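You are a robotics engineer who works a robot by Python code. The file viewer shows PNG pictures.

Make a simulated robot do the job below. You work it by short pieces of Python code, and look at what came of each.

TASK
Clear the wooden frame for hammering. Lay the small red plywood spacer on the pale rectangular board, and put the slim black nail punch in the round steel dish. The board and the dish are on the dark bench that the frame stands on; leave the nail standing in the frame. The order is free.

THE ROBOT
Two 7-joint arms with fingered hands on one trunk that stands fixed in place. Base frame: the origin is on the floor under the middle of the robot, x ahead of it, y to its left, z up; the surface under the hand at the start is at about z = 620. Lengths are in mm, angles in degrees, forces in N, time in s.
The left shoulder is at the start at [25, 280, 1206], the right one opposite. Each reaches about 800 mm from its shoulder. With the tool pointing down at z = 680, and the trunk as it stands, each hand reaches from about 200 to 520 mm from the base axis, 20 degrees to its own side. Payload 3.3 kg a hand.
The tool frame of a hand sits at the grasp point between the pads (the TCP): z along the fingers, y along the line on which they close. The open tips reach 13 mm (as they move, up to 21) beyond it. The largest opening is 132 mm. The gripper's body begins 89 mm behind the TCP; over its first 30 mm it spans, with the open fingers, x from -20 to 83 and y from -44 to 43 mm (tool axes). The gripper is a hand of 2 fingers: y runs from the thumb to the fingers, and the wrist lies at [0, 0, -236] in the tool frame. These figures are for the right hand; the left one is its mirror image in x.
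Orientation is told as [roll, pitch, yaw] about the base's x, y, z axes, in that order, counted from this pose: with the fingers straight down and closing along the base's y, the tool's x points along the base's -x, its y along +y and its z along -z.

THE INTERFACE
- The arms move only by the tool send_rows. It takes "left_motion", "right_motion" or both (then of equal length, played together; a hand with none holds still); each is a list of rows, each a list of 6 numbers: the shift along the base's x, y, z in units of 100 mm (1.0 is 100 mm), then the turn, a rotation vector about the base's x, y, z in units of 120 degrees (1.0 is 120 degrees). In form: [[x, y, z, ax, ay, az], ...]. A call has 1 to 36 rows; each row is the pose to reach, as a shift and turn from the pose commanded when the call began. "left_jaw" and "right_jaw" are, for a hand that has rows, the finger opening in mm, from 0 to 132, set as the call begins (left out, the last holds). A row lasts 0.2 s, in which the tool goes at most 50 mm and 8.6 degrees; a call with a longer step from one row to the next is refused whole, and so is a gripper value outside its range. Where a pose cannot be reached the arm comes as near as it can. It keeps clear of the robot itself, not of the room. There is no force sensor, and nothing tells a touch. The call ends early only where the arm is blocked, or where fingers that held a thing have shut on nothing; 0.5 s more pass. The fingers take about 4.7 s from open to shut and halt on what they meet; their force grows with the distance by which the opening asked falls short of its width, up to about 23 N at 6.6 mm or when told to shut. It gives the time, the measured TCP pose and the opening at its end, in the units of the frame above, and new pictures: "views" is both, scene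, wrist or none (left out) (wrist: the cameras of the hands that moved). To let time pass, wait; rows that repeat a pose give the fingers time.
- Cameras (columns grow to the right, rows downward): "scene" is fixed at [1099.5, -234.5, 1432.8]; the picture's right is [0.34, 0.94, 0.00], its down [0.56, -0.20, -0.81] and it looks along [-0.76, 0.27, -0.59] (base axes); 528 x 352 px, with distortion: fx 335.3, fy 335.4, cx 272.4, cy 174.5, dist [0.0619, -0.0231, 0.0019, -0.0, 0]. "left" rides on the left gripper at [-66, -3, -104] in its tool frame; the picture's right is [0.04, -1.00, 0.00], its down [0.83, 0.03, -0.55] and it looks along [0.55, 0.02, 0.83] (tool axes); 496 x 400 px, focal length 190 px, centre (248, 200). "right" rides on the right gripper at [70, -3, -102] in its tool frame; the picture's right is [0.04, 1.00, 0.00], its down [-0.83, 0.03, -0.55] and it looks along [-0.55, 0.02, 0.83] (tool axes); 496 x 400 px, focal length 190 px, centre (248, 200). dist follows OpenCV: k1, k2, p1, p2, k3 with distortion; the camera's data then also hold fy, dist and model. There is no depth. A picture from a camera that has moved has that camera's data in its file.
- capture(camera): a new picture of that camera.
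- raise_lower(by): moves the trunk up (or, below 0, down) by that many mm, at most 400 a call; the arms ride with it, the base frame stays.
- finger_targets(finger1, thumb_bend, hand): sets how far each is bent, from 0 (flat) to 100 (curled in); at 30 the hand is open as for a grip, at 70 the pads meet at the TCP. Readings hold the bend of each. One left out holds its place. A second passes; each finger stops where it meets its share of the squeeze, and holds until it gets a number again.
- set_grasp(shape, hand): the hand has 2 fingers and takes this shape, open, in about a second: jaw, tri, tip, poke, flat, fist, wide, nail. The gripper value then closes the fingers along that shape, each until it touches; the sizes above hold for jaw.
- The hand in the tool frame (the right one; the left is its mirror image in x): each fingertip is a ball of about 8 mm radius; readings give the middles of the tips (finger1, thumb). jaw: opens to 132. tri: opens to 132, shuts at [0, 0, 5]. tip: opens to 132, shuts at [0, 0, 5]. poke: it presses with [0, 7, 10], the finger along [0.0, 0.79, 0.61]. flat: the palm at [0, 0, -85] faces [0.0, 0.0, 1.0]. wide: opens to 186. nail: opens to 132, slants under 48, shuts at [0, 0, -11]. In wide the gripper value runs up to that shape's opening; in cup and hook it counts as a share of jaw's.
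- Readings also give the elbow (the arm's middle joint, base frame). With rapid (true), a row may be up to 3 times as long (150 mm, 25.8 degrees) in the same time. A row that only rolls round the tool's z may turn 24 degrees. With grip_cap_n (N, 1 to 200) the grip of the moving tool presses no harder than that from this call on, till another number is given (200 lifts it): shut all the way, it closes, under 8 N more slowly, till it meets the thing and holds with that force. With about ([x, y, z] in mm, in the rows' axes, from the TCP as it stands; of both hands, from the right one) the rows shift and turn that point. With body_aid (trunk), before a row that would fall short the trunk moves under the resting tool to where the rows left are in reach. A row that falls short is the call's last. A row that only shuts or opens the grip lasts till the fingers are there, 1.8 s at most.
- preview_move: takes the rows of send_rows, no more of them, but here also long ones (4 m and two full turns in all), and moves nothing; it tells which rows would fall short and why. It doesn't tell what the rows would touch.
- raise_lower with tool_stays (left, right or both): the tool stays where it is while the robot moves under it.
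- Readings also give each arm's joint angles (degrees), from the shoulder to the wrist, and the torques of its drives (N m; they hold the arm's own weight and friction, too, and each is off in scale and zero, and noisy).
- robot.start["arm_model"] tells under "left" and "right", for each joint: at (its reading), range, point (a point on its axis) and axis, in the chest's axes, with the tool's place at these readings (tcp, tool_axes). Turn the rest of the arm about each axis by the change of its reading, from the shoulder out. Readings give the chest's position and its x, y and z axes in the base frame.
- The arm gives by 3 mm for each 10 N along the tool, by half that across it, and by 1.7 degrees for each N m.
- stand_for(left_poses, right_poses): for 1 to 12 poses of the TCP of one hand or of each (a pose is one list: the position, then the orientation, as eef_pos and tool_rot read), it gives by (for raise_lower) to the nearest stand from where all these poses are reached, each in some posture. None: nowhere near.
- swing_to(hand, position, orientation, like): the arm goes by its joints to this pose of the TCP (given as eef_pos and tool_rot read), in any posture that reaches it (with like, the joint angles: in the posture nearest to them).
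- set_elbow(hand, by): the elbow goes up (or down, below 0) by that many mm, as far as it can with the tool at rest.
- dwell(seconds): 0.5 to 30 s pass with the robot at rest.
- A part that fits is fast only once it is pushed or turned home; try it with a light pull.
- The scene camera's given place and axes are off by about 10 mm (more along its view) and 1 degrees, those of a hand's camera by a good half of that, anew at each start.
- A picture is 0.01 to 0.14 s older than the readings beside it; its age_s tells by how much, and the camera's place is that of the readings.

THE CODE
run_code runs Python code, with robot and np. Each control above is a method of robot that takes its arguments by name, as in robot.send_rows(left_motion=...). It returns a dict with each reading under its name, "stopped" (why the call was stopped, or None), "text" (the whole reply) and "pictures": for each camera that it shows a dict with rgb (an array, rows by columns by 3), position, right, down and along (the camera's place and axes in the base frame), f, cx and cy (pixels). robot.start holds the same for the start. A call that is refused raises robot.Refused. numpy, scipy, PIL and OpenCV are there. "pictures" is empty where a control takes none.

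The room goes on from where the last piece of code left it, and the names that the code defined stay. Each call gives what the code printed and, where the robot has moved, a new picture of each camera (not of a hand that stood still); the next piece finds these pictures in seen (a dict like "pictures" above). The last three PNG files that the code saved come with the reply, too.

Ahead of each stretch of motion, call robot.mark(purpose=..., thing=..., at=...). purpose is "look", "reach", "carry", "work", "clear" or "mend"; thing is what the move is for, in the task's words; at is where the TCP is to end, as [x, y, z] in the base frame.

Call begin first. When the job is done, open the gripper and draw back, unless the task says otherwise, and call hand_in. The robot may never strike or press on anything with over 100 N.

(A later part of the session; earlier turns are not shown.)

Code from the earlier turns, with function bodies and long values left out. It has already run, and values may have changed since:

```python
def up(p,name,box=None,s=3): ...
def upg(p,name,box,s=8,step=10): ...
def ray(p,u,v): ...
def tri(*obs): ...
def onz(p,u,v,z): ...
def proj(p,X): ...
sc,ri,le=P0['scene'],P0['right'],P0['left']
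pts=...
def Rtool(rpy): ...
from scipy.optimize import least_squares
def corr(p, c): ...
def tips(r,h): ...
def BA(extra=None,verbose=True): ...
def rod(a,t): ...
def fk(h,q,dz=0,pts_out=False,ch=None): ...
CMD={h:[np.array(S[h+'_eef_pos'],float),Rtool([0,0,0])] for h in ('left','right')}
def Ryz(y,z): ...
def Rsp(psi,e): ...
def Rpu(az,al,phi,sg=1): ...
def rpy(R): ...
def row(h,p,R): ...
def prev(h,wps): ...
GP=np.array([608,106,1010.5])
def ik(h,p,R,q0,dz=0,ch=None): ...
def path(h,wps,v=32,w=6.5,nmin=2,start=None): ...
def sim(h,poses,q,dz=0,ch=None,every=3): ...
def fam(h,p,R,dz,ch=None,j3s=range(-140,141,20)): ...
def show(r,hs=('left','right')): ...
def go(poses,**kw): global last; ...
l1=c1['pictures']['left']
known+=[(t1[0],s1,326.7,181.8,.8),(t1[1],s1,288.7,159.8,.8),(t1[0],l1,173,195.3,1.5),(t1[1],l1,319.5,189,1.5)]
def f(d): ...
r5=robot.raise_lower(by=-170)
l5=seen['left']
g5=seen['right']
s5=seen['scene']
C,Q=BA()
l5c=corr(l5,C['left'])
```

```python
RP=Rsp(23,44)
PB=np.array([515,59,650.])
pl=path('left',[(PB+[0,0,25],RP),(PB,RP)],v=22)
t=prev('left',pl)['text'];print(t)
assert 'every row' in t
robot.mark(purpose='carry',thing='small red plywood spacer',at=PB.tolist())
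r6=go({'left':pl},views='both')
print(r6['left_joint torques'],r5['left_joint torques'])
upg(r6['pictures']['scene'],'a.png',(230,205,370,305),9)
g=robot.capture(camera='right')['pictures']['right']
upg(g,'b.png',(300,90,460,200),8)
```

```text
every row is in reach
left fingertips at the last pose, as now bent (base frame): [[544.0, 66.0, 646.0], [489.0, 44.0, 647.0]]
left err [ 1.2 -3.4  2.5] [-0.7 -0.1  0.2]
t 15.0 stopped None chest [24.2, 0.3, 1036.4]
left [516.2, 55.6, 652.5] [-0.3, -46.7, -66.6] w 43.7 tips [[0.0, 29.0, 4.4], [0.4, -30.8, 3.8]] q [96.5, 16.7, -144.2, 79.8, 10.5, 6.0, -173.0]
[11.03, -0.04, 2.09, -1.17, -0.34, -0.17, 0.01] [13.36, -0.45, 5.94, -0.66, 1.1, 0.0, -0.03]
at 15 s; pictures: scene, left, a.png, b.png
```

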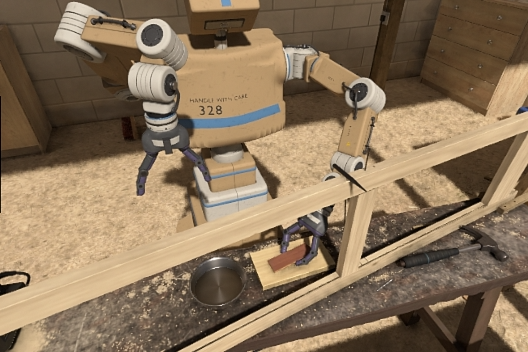

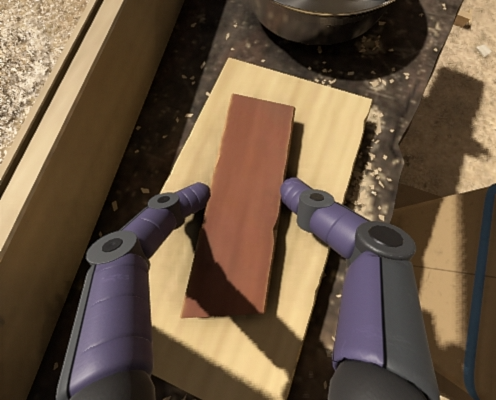

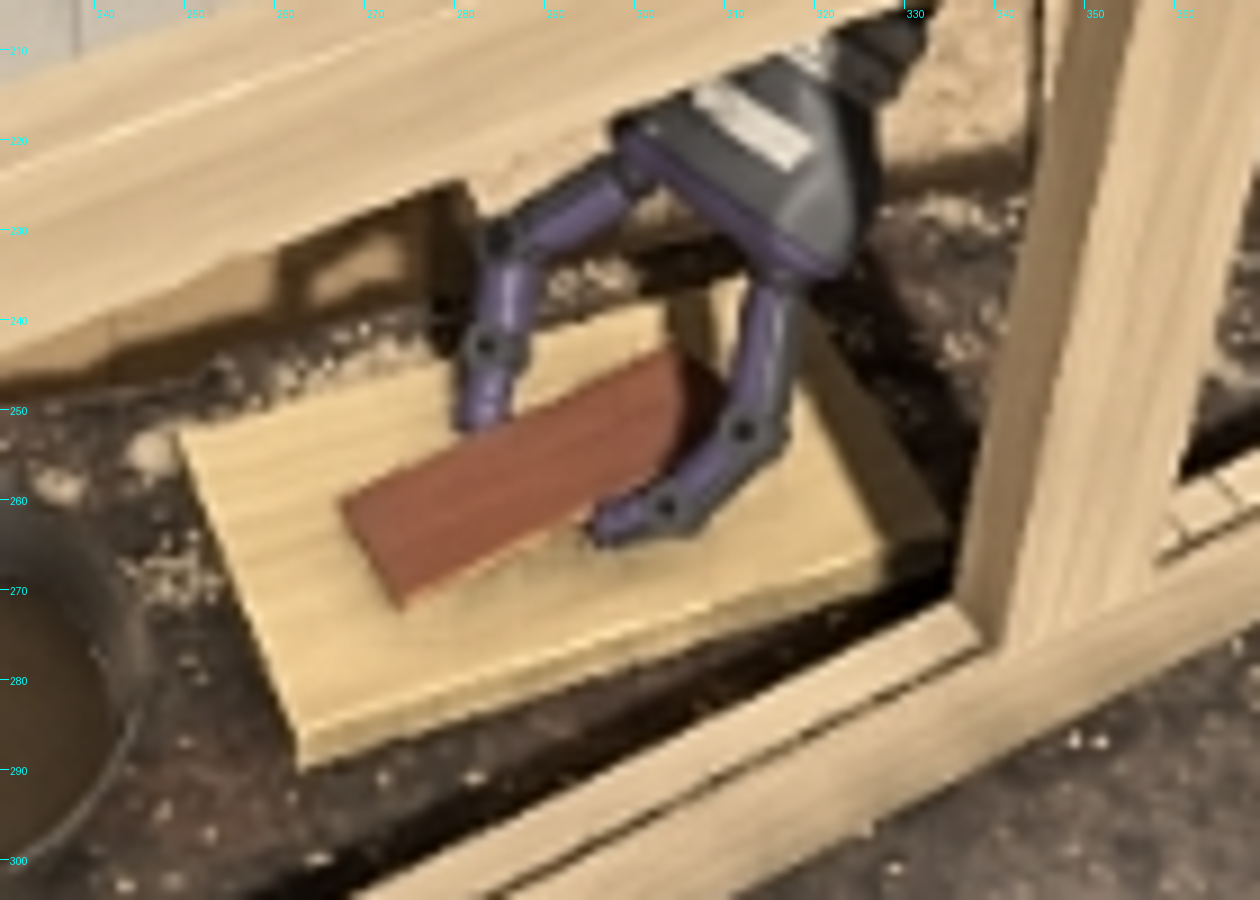

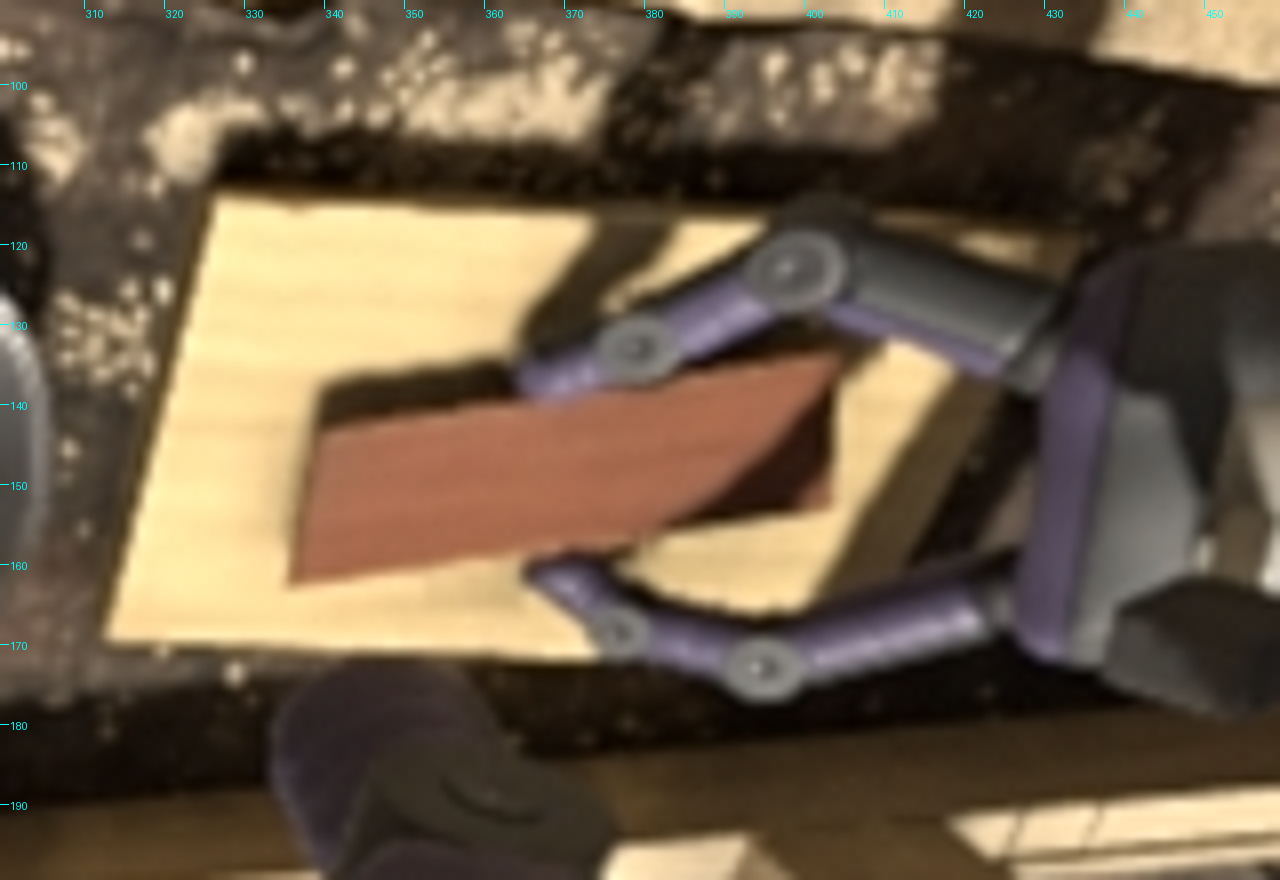

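```python
l6=seen['left'];l6['n']='left';l6c=corr(l6,C['left'])
upg(l6,'a.png',(200,40,390,130),7)
print(tips(r6,'left'))
for z in (636,638,640,642):
    a,b=onz(l6c,229.3,57.3,z),onz(l6c,372.3,99.3,z);print(z,a,b,np.linalg.norm(a-b))
gc=corr(g,C['right']);scc=corr(sc,C['scene'])
print(tri((scc,267.3,260),(gc,339.5,143.5),(l6c,295,107.5)),tri((scc,274,271.5),(gc,335.6,162.5),(l6c,233,94)),tri((scc,305,242.5),(gc,404.5,133.5),(l6c,264.5,313)))
```

```text
[array([544.10899314,  64.0677692 , 649.37830393]), array([488.8580364 ,  41.18154021, 649.71341722])]
636 [576.  -56.5 636. ] [454.3 -56.5 636. ] 121.69999999999999
638 [574.9 -54.4 638. ] [455.  -54.4 638. ] 119.89999999999998
640 [573.7 -52.3 640. ] [455.8 -52.3 640. ] 117.90000000000003
642 [572.6 -50.2 642. ] [456.5 -50.1 642. ] 116.10004306631417
(array([508.7, -15.3, 650.3]), [1.4, 0.6, 1.3]) (array([552.1, -10.7, 650.5]), [1.0, 1.4, 1.0]) (array([483.3, 114.7, 645.8]), [0.7, 0.5, 1.0])
at 15 s; pictures: a.png
```

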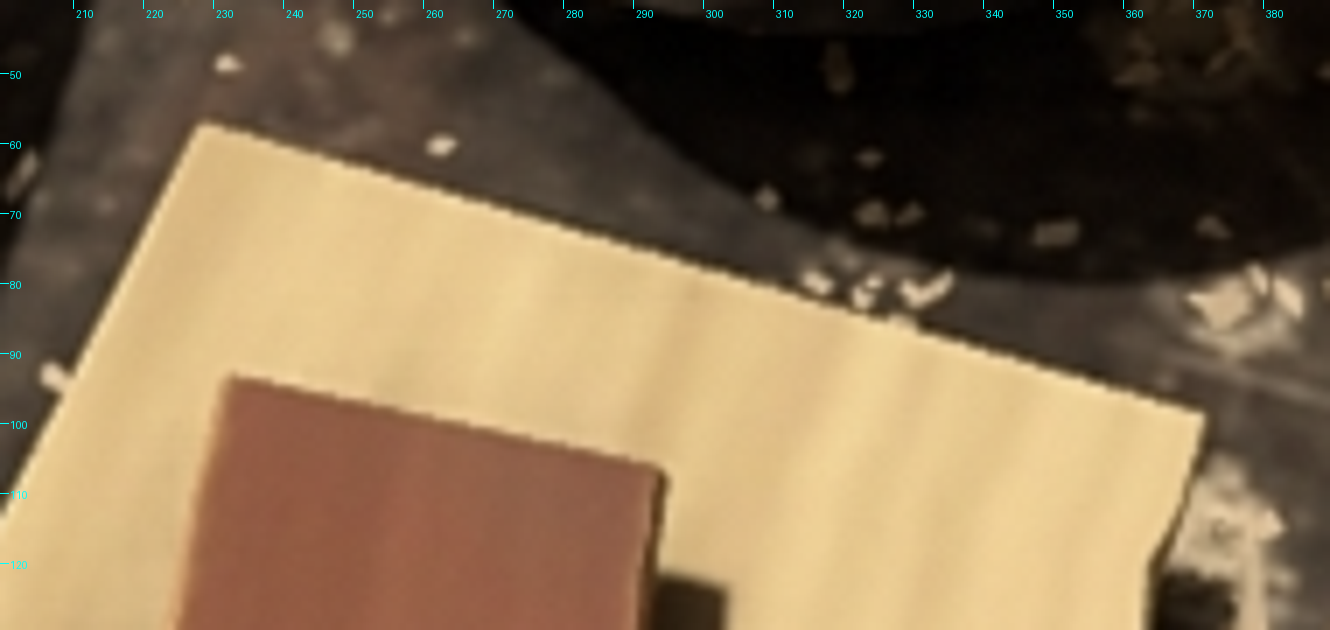

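```python
p0=CMD['left'][0]
PK=np.array([475,150,770.])
pl=[(p0,RP)]*2+path('left',[(p0+[-4,10,30],RP),(PK,Rsp(30,46))],v=32)
t=prev('left',pl)['text'];print(t)
assert 'every row' in t
robot.mark(purpose='clear',thing='small red plywood spacer',at=PK.tolist())
r7=go({'left':pl[1:]},left_jaw=66,views='both')
upg(r7['pictures']['scene'],'a.png',(230,205,370,305),9)
# punch geometry and previews
l1c=corr(l1,C['left']);zr=1006.5
print('near',[onz(l1c,*u,zr).tolist() for u in [(222,316),(216.8,333)]])
print('punch',[onz(l1c,*u,zr+4.5).tolist() for u in [(261.5,331.5),(259.5,344),(222,318.5),(217,332.3),(193,309.7),(188,323.2),(139,301.5)]])
for al,phi in ((30,45),(30,55),(35,25),(35,35),(35,45),(40,20),(40,25),(40,35)):
    R=Rpu(9,al,phi)
    print(al,phi,prev('right',path('right',[(GP-50*R[:,2],R),(GP,R)]))['text'])
```

```text
every row is in reach
left fingertips at the last pose, as now bent (base frame): [[502.0, 161.0, 766.0], [451.0, 132.0, 767.0]]
left err [ 0.2 -1.  -0.6] [-0.3 -0.1  0.1]
t 18.1 stopped None chest [25.0, 1.1, 1035.6]
left [475.2, 149.0, 769.4] [-0.1, -44.3, -59.8] w 65.2 tips [[0.1, 40.5, 4.8], [0.0, -40.6, 4.7]] q [121.1, 40.1, -142.7, 112.1, -6.3, 0.5, -172.5]
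near [[623.6, 105.0, 1006.5], [622.4, 117.1, 1006.5]]
punch [[592.8, 101.0, 1011.0], [591.1, 109.0, 1011.0], [622.9, 104.8, 1011.0], [622.5, 114.6, 1011.0], [645.5, 108.2, 1011.0], [644.8, 117.8, 1011.0], [686.1, 119.6, 1011.0]]
30 45 every row is in reach
right fingertips at the last pose, as now bent (base frame): [[600.0, 160.0, 1061.0], [617.0, 57.0, 957.0]]
30 55 every row is in reach
right fingertips at the last pose, as now bent (base frame): [[602.0, 151.0, 1070.0], [615.0, 67.0, 949.0]]
35 25 right hand would fall short: row 11, 12, 13, 14 (row 11: the arm would meet the robot's body; short by 13.0 mm and 2.0 degrees; no clear posture reaches the last pose from here; it does with the tool turned by [10.0, -11.0, 1.0] degrees about the base axes; with body_aid the robot looks for a place from which the rows are in reach)
right fingertips at the last pose, as now bent (base frame): [[599.0, 174.0, 1040.0], [619.0, 41.0, 977.0]]
35 35 right hand would fall short: row 14 (row 14: the arm would meet the robot's body; short by 8.0 mm and 0.0 degrees; the last pose is in reach with the trunk moved by 50.0 mm; with body_aid the robot looks for a place from which the rows are in reach)
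right fingertips at the last pose, as now bent (base frame): [[600.0, 168.0, 1051.0], [618.0, 48.0, 967.0]]
35 45 every row is in reach
right fingertips at the last pose, as now bent (base frame): [[601.0, 160.0, 1062.0], [617.0, 57.0, 957.0]]
40 20 right hand would fall short: row 11, 12, 13, 14 (row 11: the arm would meet the robot's body; short by 24.0 mm and 4.0 degrees; no clear posture reaches the last pose from here; it does with the tool turned by [12.0, -1.0, 9.0] degrees about the base axes; with body_aid the robot looks for a place from which the rows are in reach)
right fingertips at the last pose, as now bent (base frame): [[599.0, 176.0, 1034.0], [620.0, 38.0, 983.0]]
40 25 right hand would fall short: row 12, 13, 14 (row 12: the arm would meet the robot's body; short by 12.0 mm and 1.0 degrees; the last pose is in reach with the trunk moved by 100.0 mm; with body_aid the robot looks for a place from which the rows are in reach)
right fingertips at the last pose, as now bent (base frame): [[599.0, 173.0, 1040.0], [620.0, 41.0, 978.0]]
40 35 every row is in reach
right fingertips at the last pose, as now bent (base frame): [[600.0, 168.0, 1052.0], [619.0, 48.0, 967.0]]
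at 18 s; pictures: scene, left, a.png
```

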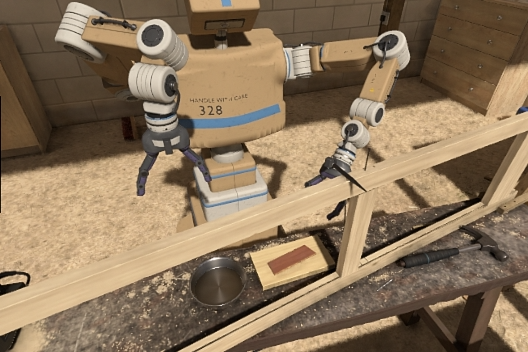

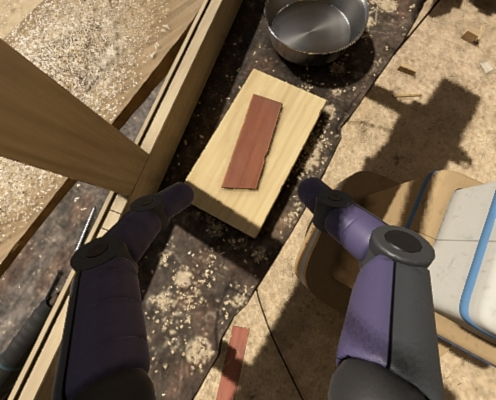

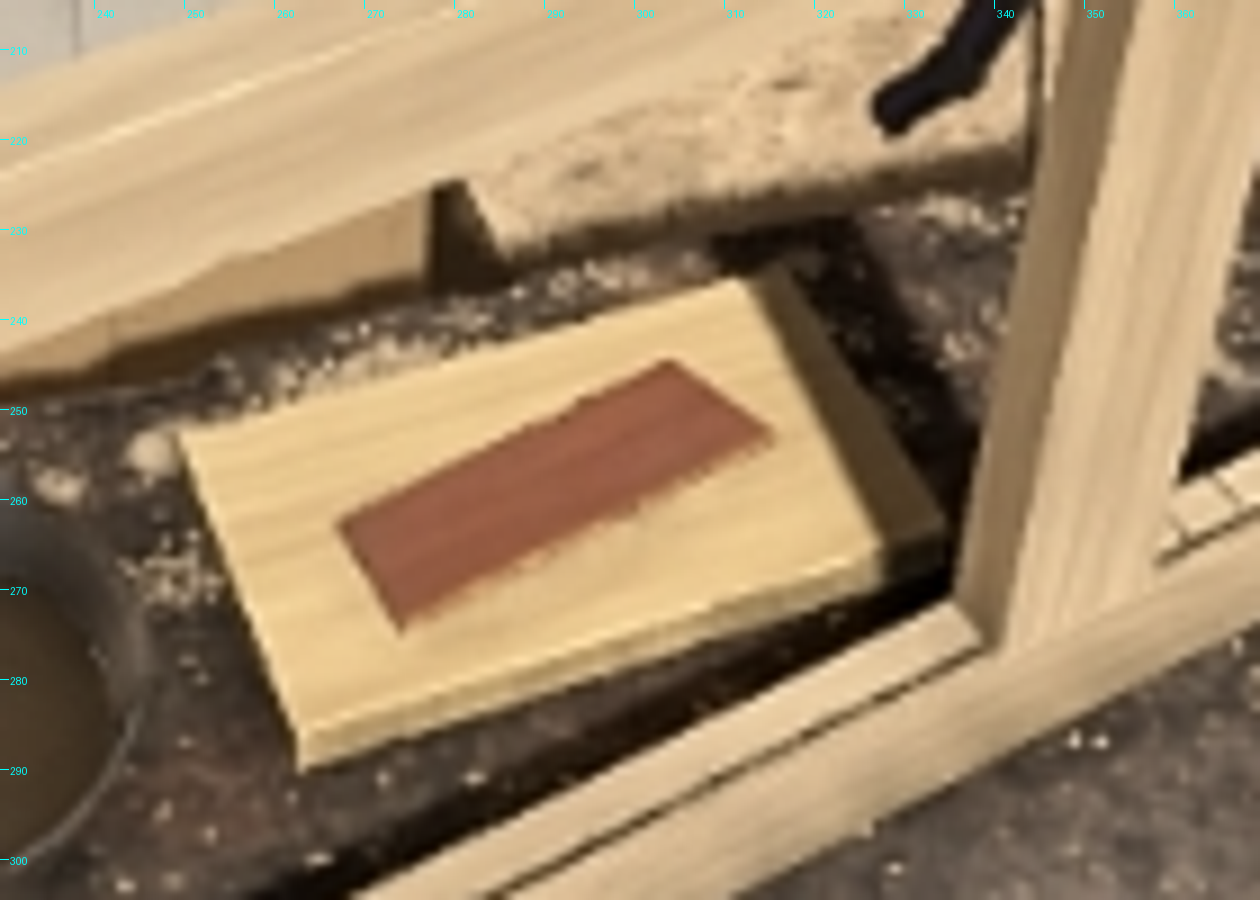

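```python
RU=Rpu(8.6,38,42)
aP=np.array([np.cos(np.radians(8.8)),np.sin(np.radians(8.8)),0])
ballP=np.array([623,109.7,1011.])-13*aP
GPt=ballP-4.5*RU[:,2]
preP=GPt-38*RU[:,2]
pr=path('right',[(preP-45*RU[:,2]+[-5,-12,-18],RU),(preP,RU)],v=30)
t=prev('right',pr+[(GPt,RU),(GPt+4*RU[:,2],RU),(GPt+[-4,-2,25],RU)])['text'];print(t,len(pr))
assert 'every row' in t
robot.mark(purpose='reach',thing='slim black nail punch',at=GPt.tolist())
r8=go({'right':pr},right_jaw=38,views='both')
g8=r8['pictures']['right'];g8['n']='right';s8=r8['pictures']['scene'];s8['n']='scene'
upg(g8,'a.png',(130,110,370,330),6,20)
upg(s8,'b.png',(280,115,390,205),12)
```

```text
every row is in reach
right fingertips at the last pose, as now bent (base frame): [[597.0, 160.0, 1087.0], [613.0, 51.0, 988.0]] 14
right err [-2.7 -1.7 -1.1] [-0.  -0.1 -0.3]
t 22.0 stopped None chest [25.3, 1.4, 1035.1]
right [584.9, 79.9, 1034.8] [48.8, -27.3, -19.3] w 37.0 tips [[-0.4, 26.1, 5.3], [-0.6, -27.0, 5.7]] q [126.1, 2.7, -99.5, 66.0, -42.1, 10.1, 86.3]
at 22 s; pictures: scene, right, a.png, b.png
```

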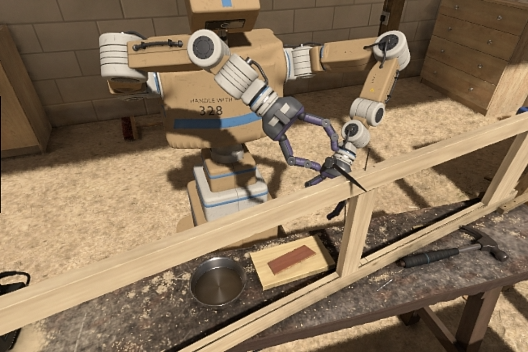

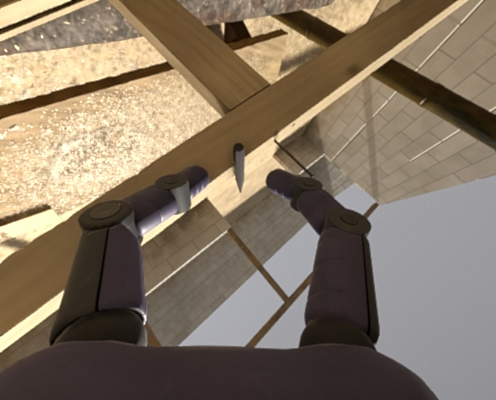

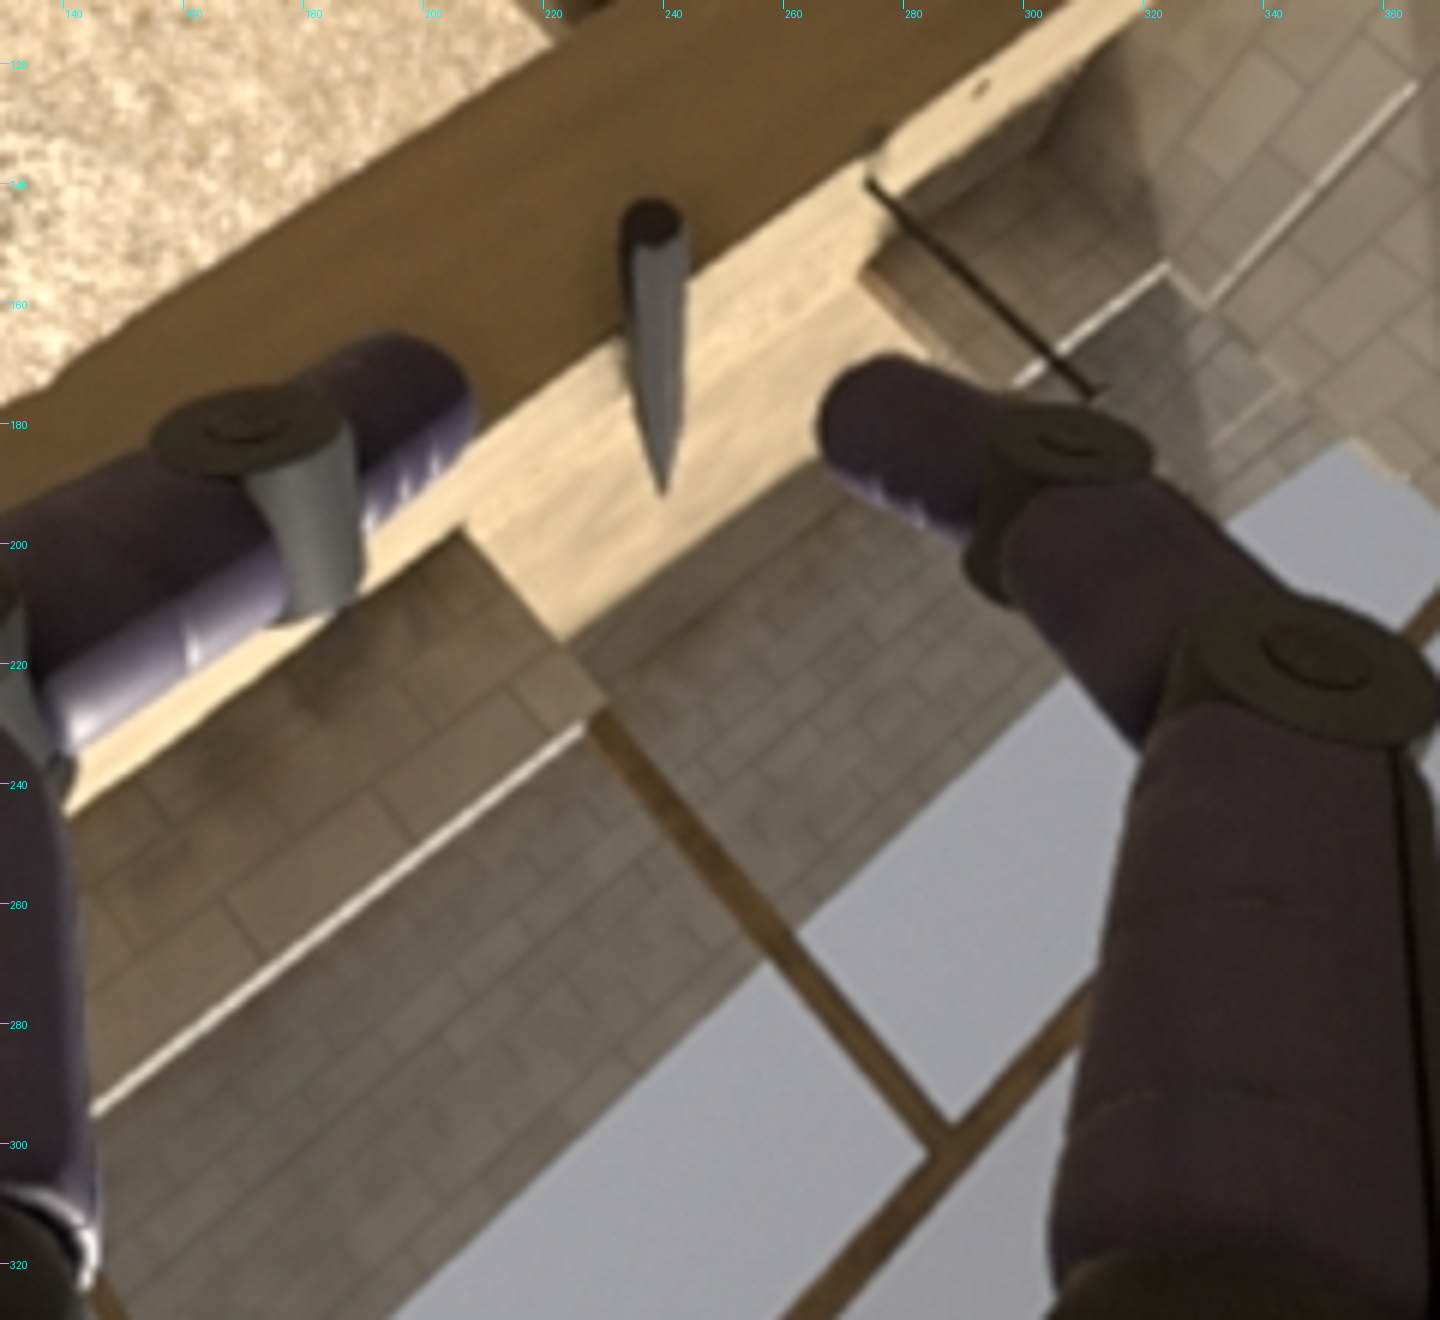

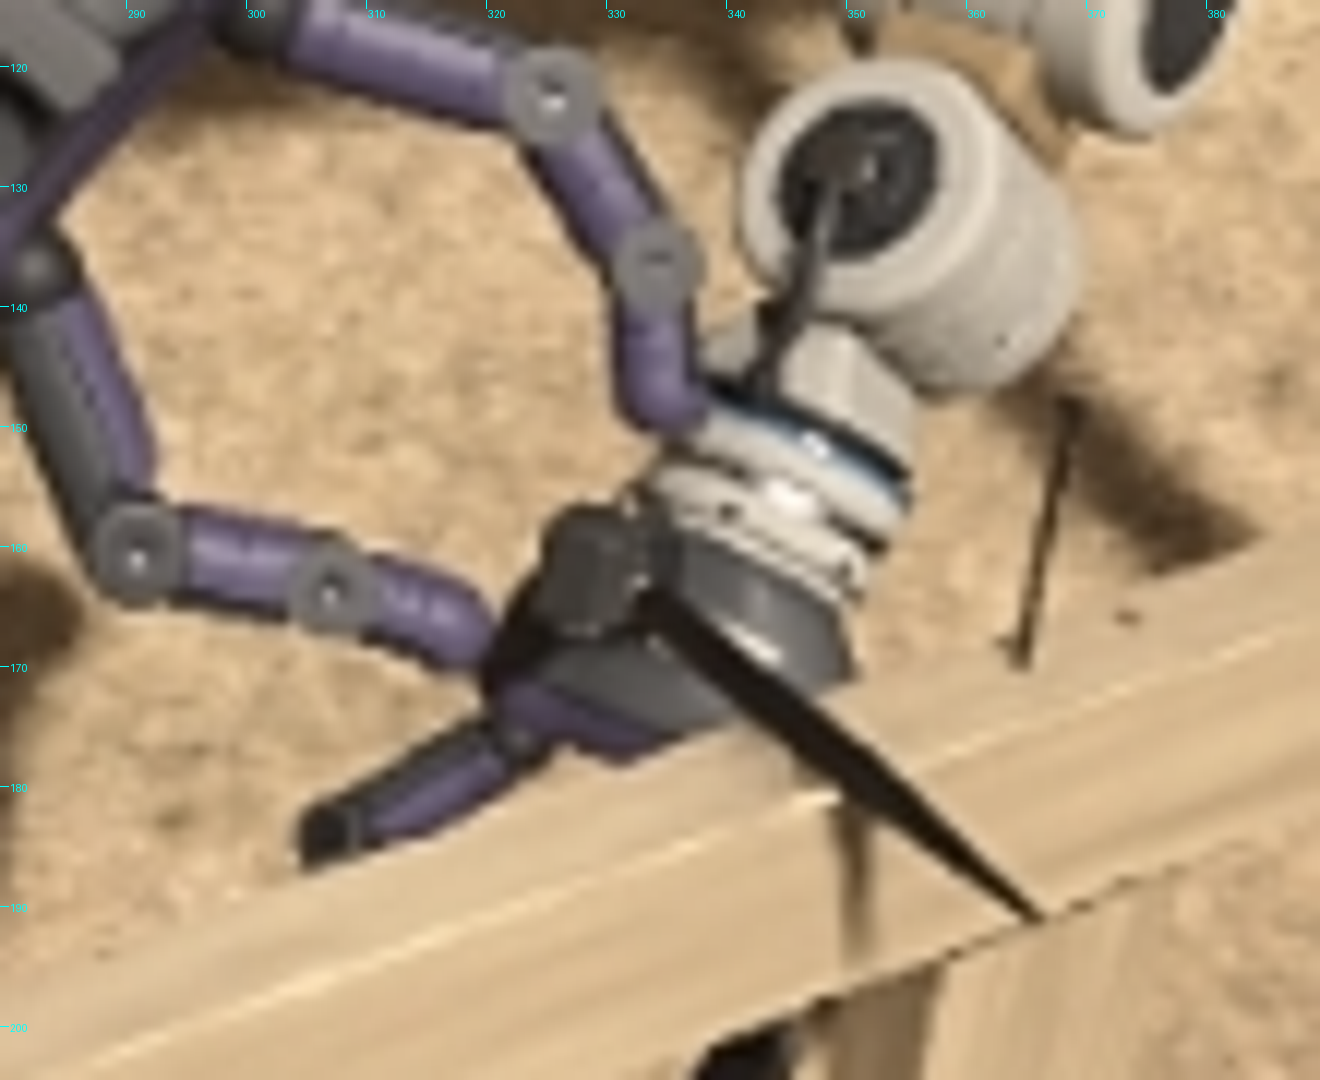

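```python
t8=tips(r8,'right')
known+=[(t8[0],s8,334.5,146.7,.9),(t8[1],s8,316.5,166.3,.9),(t8[0],g8,277.8,180.3,1.2),(t8[1],g8,195.5,178,1.2)]
pts['punch butt']=[(sc,333.6,164.6,.8),(ri,448.8,239,.8),(l1,260.7,338,1.2),(g8,238,146.8,.6)]
pts['punch tip'].append((g8,240,192))
pts['nail foot'].append((g8,274.3,139.6));pts['spot'].append((g8,293,124.3))
C,Q=BA()
g8c=corr(g8,C['right']);scc=corr(sc,C['scene']);l1c=corr(l1,C['left'])
print(t8,tri((scc,334.5,146.7),(g8c,277.8,180.3)),tri((scc,316.5,166.3),(g8c,195.5,178)))
zr=Q['nail foot'][2]
print('near',[onz(l1c,*u,zr).tolist() for u in [(222,316),(216.8,333)]],[onz(g8c,*u,zr).tolist() for u in [(232,164.3),(245,156)]])
print('punch',[onz(l1c,*u,Q['punch butt'][2]).tolist() for u in [(261.5,331.5),(259.5,344),(222,318.5),(217,332.3),(193,309.7),(188,323.2),(139,301.5)]])
```

```text
cost 36.79958416140759 106
scene [ 8.38  0.89 15.35 -0.91  0.71 -0.15]
right [ 7.35  9.46  1.71 -1.16  0.09  0.  ]
left [ 0.6  -1.1   9.6  -0.14  0.27  0.38]
bd near-right [456.7 -54.7 638.1] [0.7 0.7 1.4] [[-0.2, 0.5], [0.2, -0.5], [0.2, -0.1], [-0.0, -0.3], [-0.3, 1.1], [0.6, 0.8]]
bd far-right [576.6 -53.5 638.1] [1.  0.9 1.5] [[-0.5, 0.4], [0.4, -0.7], [-0.3, -0.1], [0.0, -0.1], [0.0, 0.4]]
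bd near-left [456.  166.8 637.8] [0.9 0.9 1.5] [[0.3, -0.5], [-0.1, -0.2], [0.2, -0.3], [-0.2, -0.6], [-0.4, 0.6], [0.4, 0.7]]
bd far-left [574.5 166.7 637.8] [1.1 0.9 1.5] [[-0.1, -0.1], [-0.7, -1.0], [0.3, 0.2], [0.4, -0.3], [-0.9, 0.3]]
dish c [ 530.4 -162.3  630. ] [0.8 1.  1.5] [[0.2, -0.2], [0.1, -0.5], [-0.1, 0.1], [-0.6, 0.3], [-0.3, 0.0]]
punch butt [ 592.5  103.9 1010.2] [0.8 0.7 0.7] [[-0.1, -0.2], [0.4, 0.1], [-0.2, -1.6], [0.3, -0.2]]
punch tip [ 691.7  119.4 1010.9] [1.1 0.8 0.8] [[-0.3, 0.0], [-0.3, 0.2], [0.3, -0.2]]
sp nl [ 616.6   59.  1010. ] [0.6 0.6 0.8] [[0.0, 0.1], [0.3, 0.2], [0.1, -0.1]]
sp fl [ 659.6   77.3 1010.1] [0.7 0.6 0.8] [[0.3, 0.2], [0.4, 0.2], [0.2, -0.2]]
sp nr [ 637.8  -70.6 1010.1] [0.6 0.7 0.8] [[-0.5, -0.1], [0.5, -0.4], [-0.3, -0.2]]
sp fr [ 681.6  -66.3 1010.6] [0.7 0.7 0.8] [[-0.1, 0.6], [-0.0, 0.3], [0.2, 0.2]]
nail foot [ 626.1  159.3 1006. ] [1.  1.  0.8] [[0.1, -0.1], [0.1, 0.0], [-0.2, 0.0]]
spot [ 620.   185.  1005.9] [1.  1.1 0.8] [[0.0, -0.0], [-0.0, -0.0], [0.0, 0.0]]
[[-0.1, -0.1], [-0.5, -0.3], [0.7, -0.1], [1.1, -0.1], [-0.1, -2.0], [0.8, -1.0], [2.5, 1.4], [3.3, -1.0], [0.9, -1.2], [0.4, -0.2], [-1.4, 0.8], [-0.2, 0.9], [-1.1, 0.5], [-0.3, 0.2], [-2.8, 0.3], [-0.6, -0.4]]
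[array([ 585.24602793,  102.21956503, 1049.33194005]), array([ 591.36179249,   63.33764558, 1013.68641068])] (array([ 585.7,  104.3, 1050.4]), [0.2, 0.2]) (array([ 591.5,   63.7, 1014.2]), [0.2, 0.2])
near [[623.9, 104.5, 1006.0], [622.7, 116.6, 1006.0]] [[621.5, 103.8, 1006.0], [621.6, 119.2, 1006.0]]
punch [[593.0, 100.6, 1010.2], [591.3, 108.6, 1010.2], [623.2, 104.4, 1010.2], [622.7, 114.2, 1010.2], [645.8, 107.7, 1010.2], [645.1, 117.4, 1010.2], [686.5, 119.2, 1010.2]]
at 22 s; pictures: none, as the robot has not moved
```

```python
ballP=np.array([609.8,107,1010.5])
d=ballP-(np.mean(t8,0)+[.15,.6,.4])
print(d)
pr=path('right',[(CMD['right'][0]+d,RU)],v=16)
t=prev('right',pr)['text'];print(t)
assert 'every row' in t
robot.mark(purpose='reach',thing='slim black nail punch',at=(ballP-5*RU[:,2]).tolist())
r9=go({'right':pr},right_jaw=28,views='both')
g9=r9['pictures']['right'];g9['n']='right';s9=r9['pictures']['scene'];s9['n']='scene'
t9=tips(r9,'right');print(t9,np.mean(t9,0),(ballP-np.mean(t9,0))@RU)
upg(g9,'a.png',(170,130,310,250),10,10)
upg(s9,'b.png',(300,130,380,205),14)
```

```text
[ 21.34608979  23.62139469 -21.40917536]
every row is in reach
right fingertips at the last pose, as now bent (base frame): [[607.0, 127.0, 1031.0], [613.0, 87.0, 995.0]]
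right err [-2.3 -1.4  1.7] [-0.1 -0.  -0.1]
t 23.1 stopped None chest [25.5, 1.7, 1035.1]
right [606.7, 103.9, 1016.2] [48.7, -27.3, -19.1] w 26.9 tips [[0.1, 20.6, 4.8], [-0.5, -22.2, 4.7]] q [122.8, -4.6, -102.0, 54.1, -39.9, 13.0, 83.1]
[array([ 606.91055949,  122.03135413, 1027.0912654 ]), array([612.0535183 ,  90.2771867 , 998.85241229])] [ 609.4820389   106.15427042 1012.97183884] [ 1.10843367 -1.06788395  2.13479361]
at 23 s; pictures: scene, right, a.png, b.png
```

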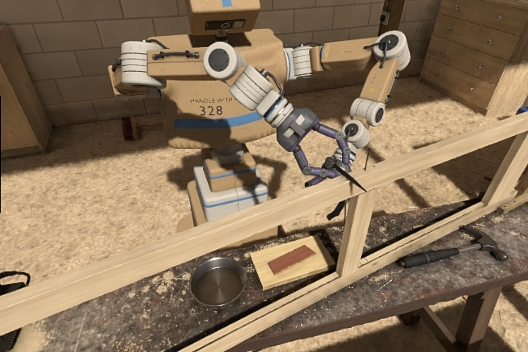

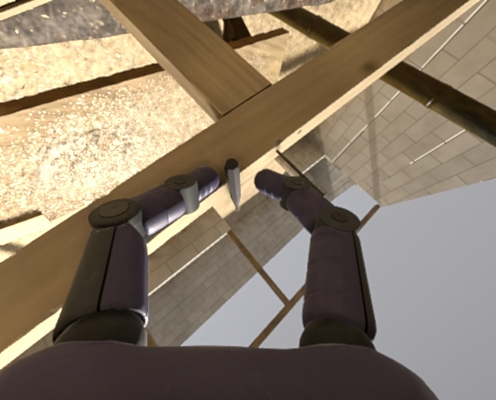

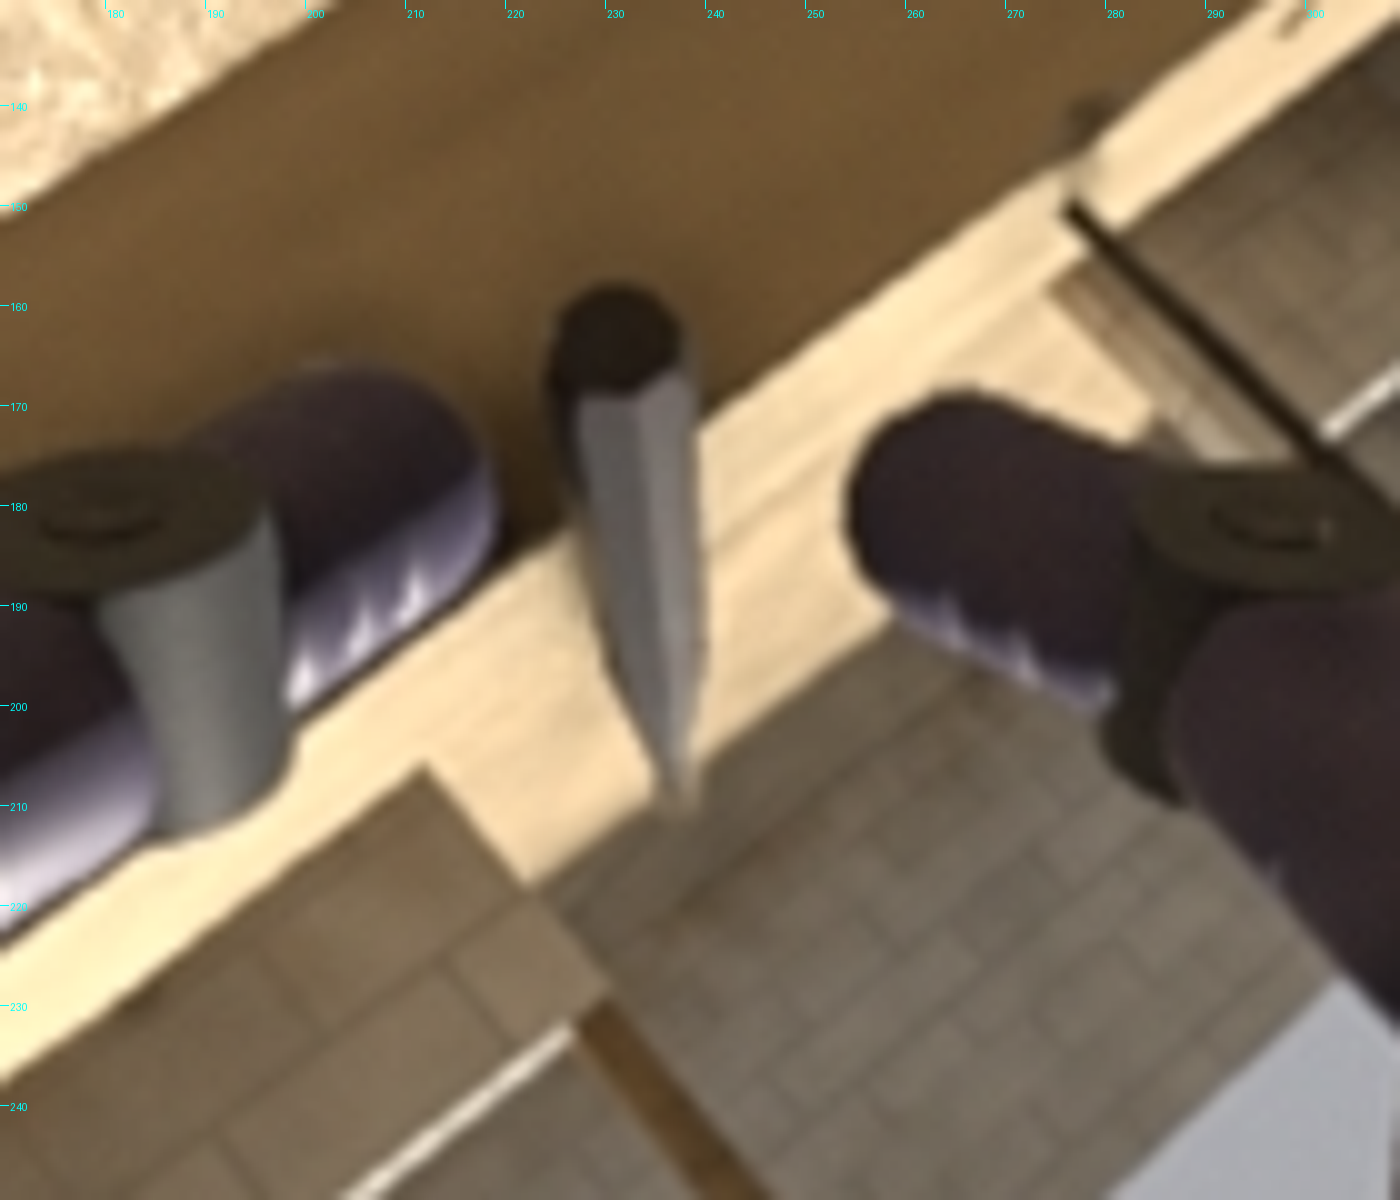

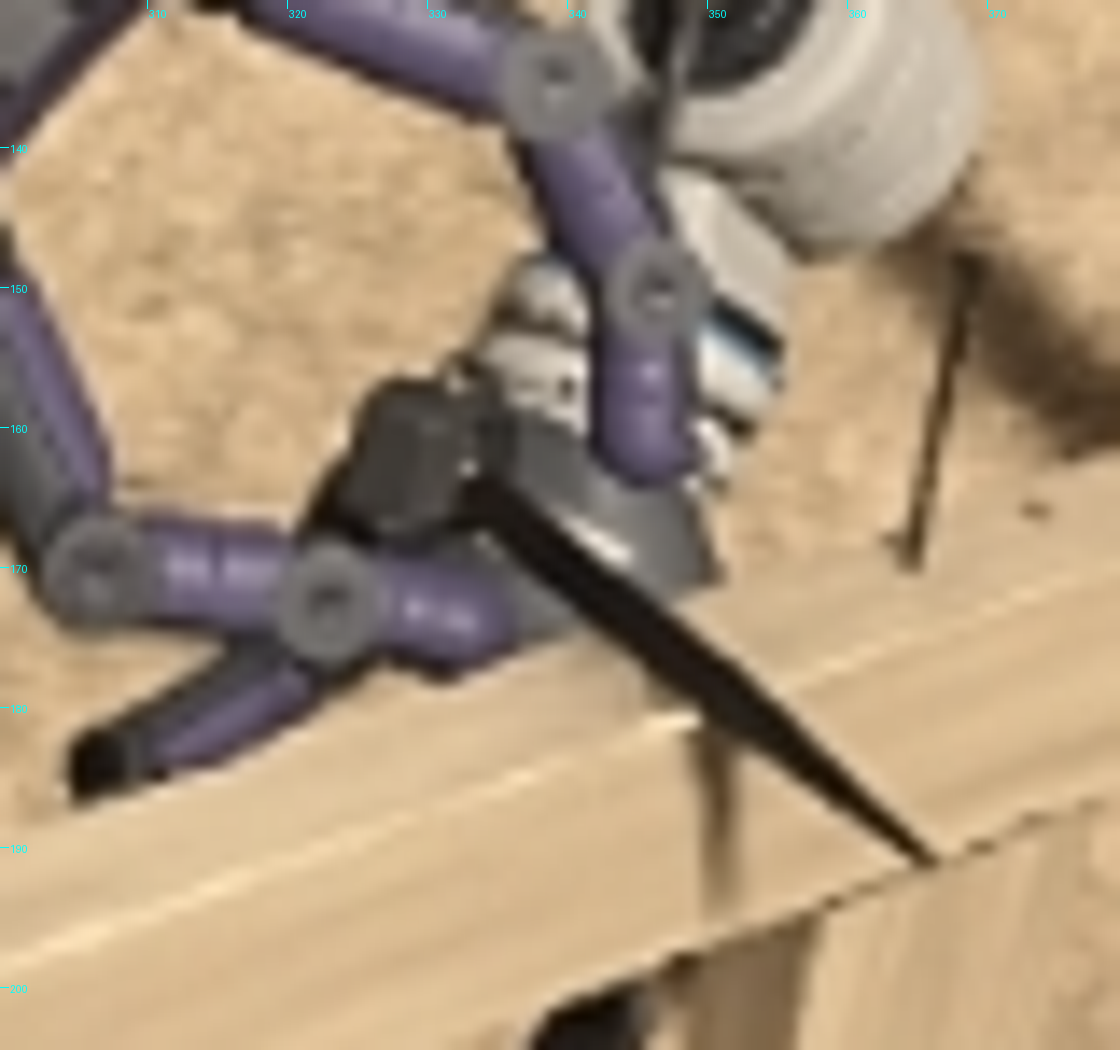

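```python
g9c=corr(g9,C['right'])
obs={'punch butt':(231.3,163.7),'punch tip':(237.6,211.5),'nail foot':(276.3,150),'spot':(298.5,131.5)}
def f(d):
    q=dict(g9c);q['position']=g9c['position']+d
    return np.concatenate([proj(q,Q[k])-obs[k] for k in obs]+[d*.3])
s=least_squares(f,np.zeros(3));g9c['position']=g9c['position']+s.x;print(s.x,s.fun.round(1))
a=tri((scc,345.6,160.4),(g9c,266,180.6))[0];b=tri((scc,332.2,173.8),(g9c,205.6,179.3))[0]
mid=((a+b)/2+np.mean(t9,0))/2+.4*RU[:,1]
d=ballP-mid;print(a,b,d,d@RU)
assert np.linalg.norm(d)<6
p=CMD['right'][0]+d+.3*RU[:,2]
robot.mark(purpose='reach',thing='slim black nail punch',at=(ballP-5*RU[:,2]).tolist())
r10=go({'right':[(p,RU)]*4},right_jaw=0,views='both')
t10=tips(r10,'right');print(np.mean(t10,0))
upg(r10['pictures']['right'],'a.png',(170,130,310,250),10,10)
upg(r10['pictures']['scene'],'b.png',(300,130,380,205),14)
```

```text
[ 0.99514785  0.46745476 -0.21711319] [-0.6  0.7 -0.7 -2.3  0.4  0.5  1.   0.3  0.3  0.1 -0.1]
[ 607.4  121.7 1026.3] [ 610.5   92.1 1001.1] [ 0.62843112  0.17894912 -3.10357166] [ 0.94341239 -2.01504021  2.26024148]
right err [-2.6 -0.3  3.5] [-0.1 -0.  -0.3]
t 24.4 stopped None chest [25.4, 1.5, 1035.1]
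right [607.2, 105.3, 1014.7] [48.7, -27.3, -19.3] w 2.6 tips [[0.7, 10.6, 6.3], [0.0, -10.3, 4.7]] q [122.4, -4.7, -102.0, 54.2, -39.6, 12.5, 83.1]
[ 609.82740941  108.86278128 1011.41392189]
at 24 s; pictures: scene, right, a.png, b.png
```

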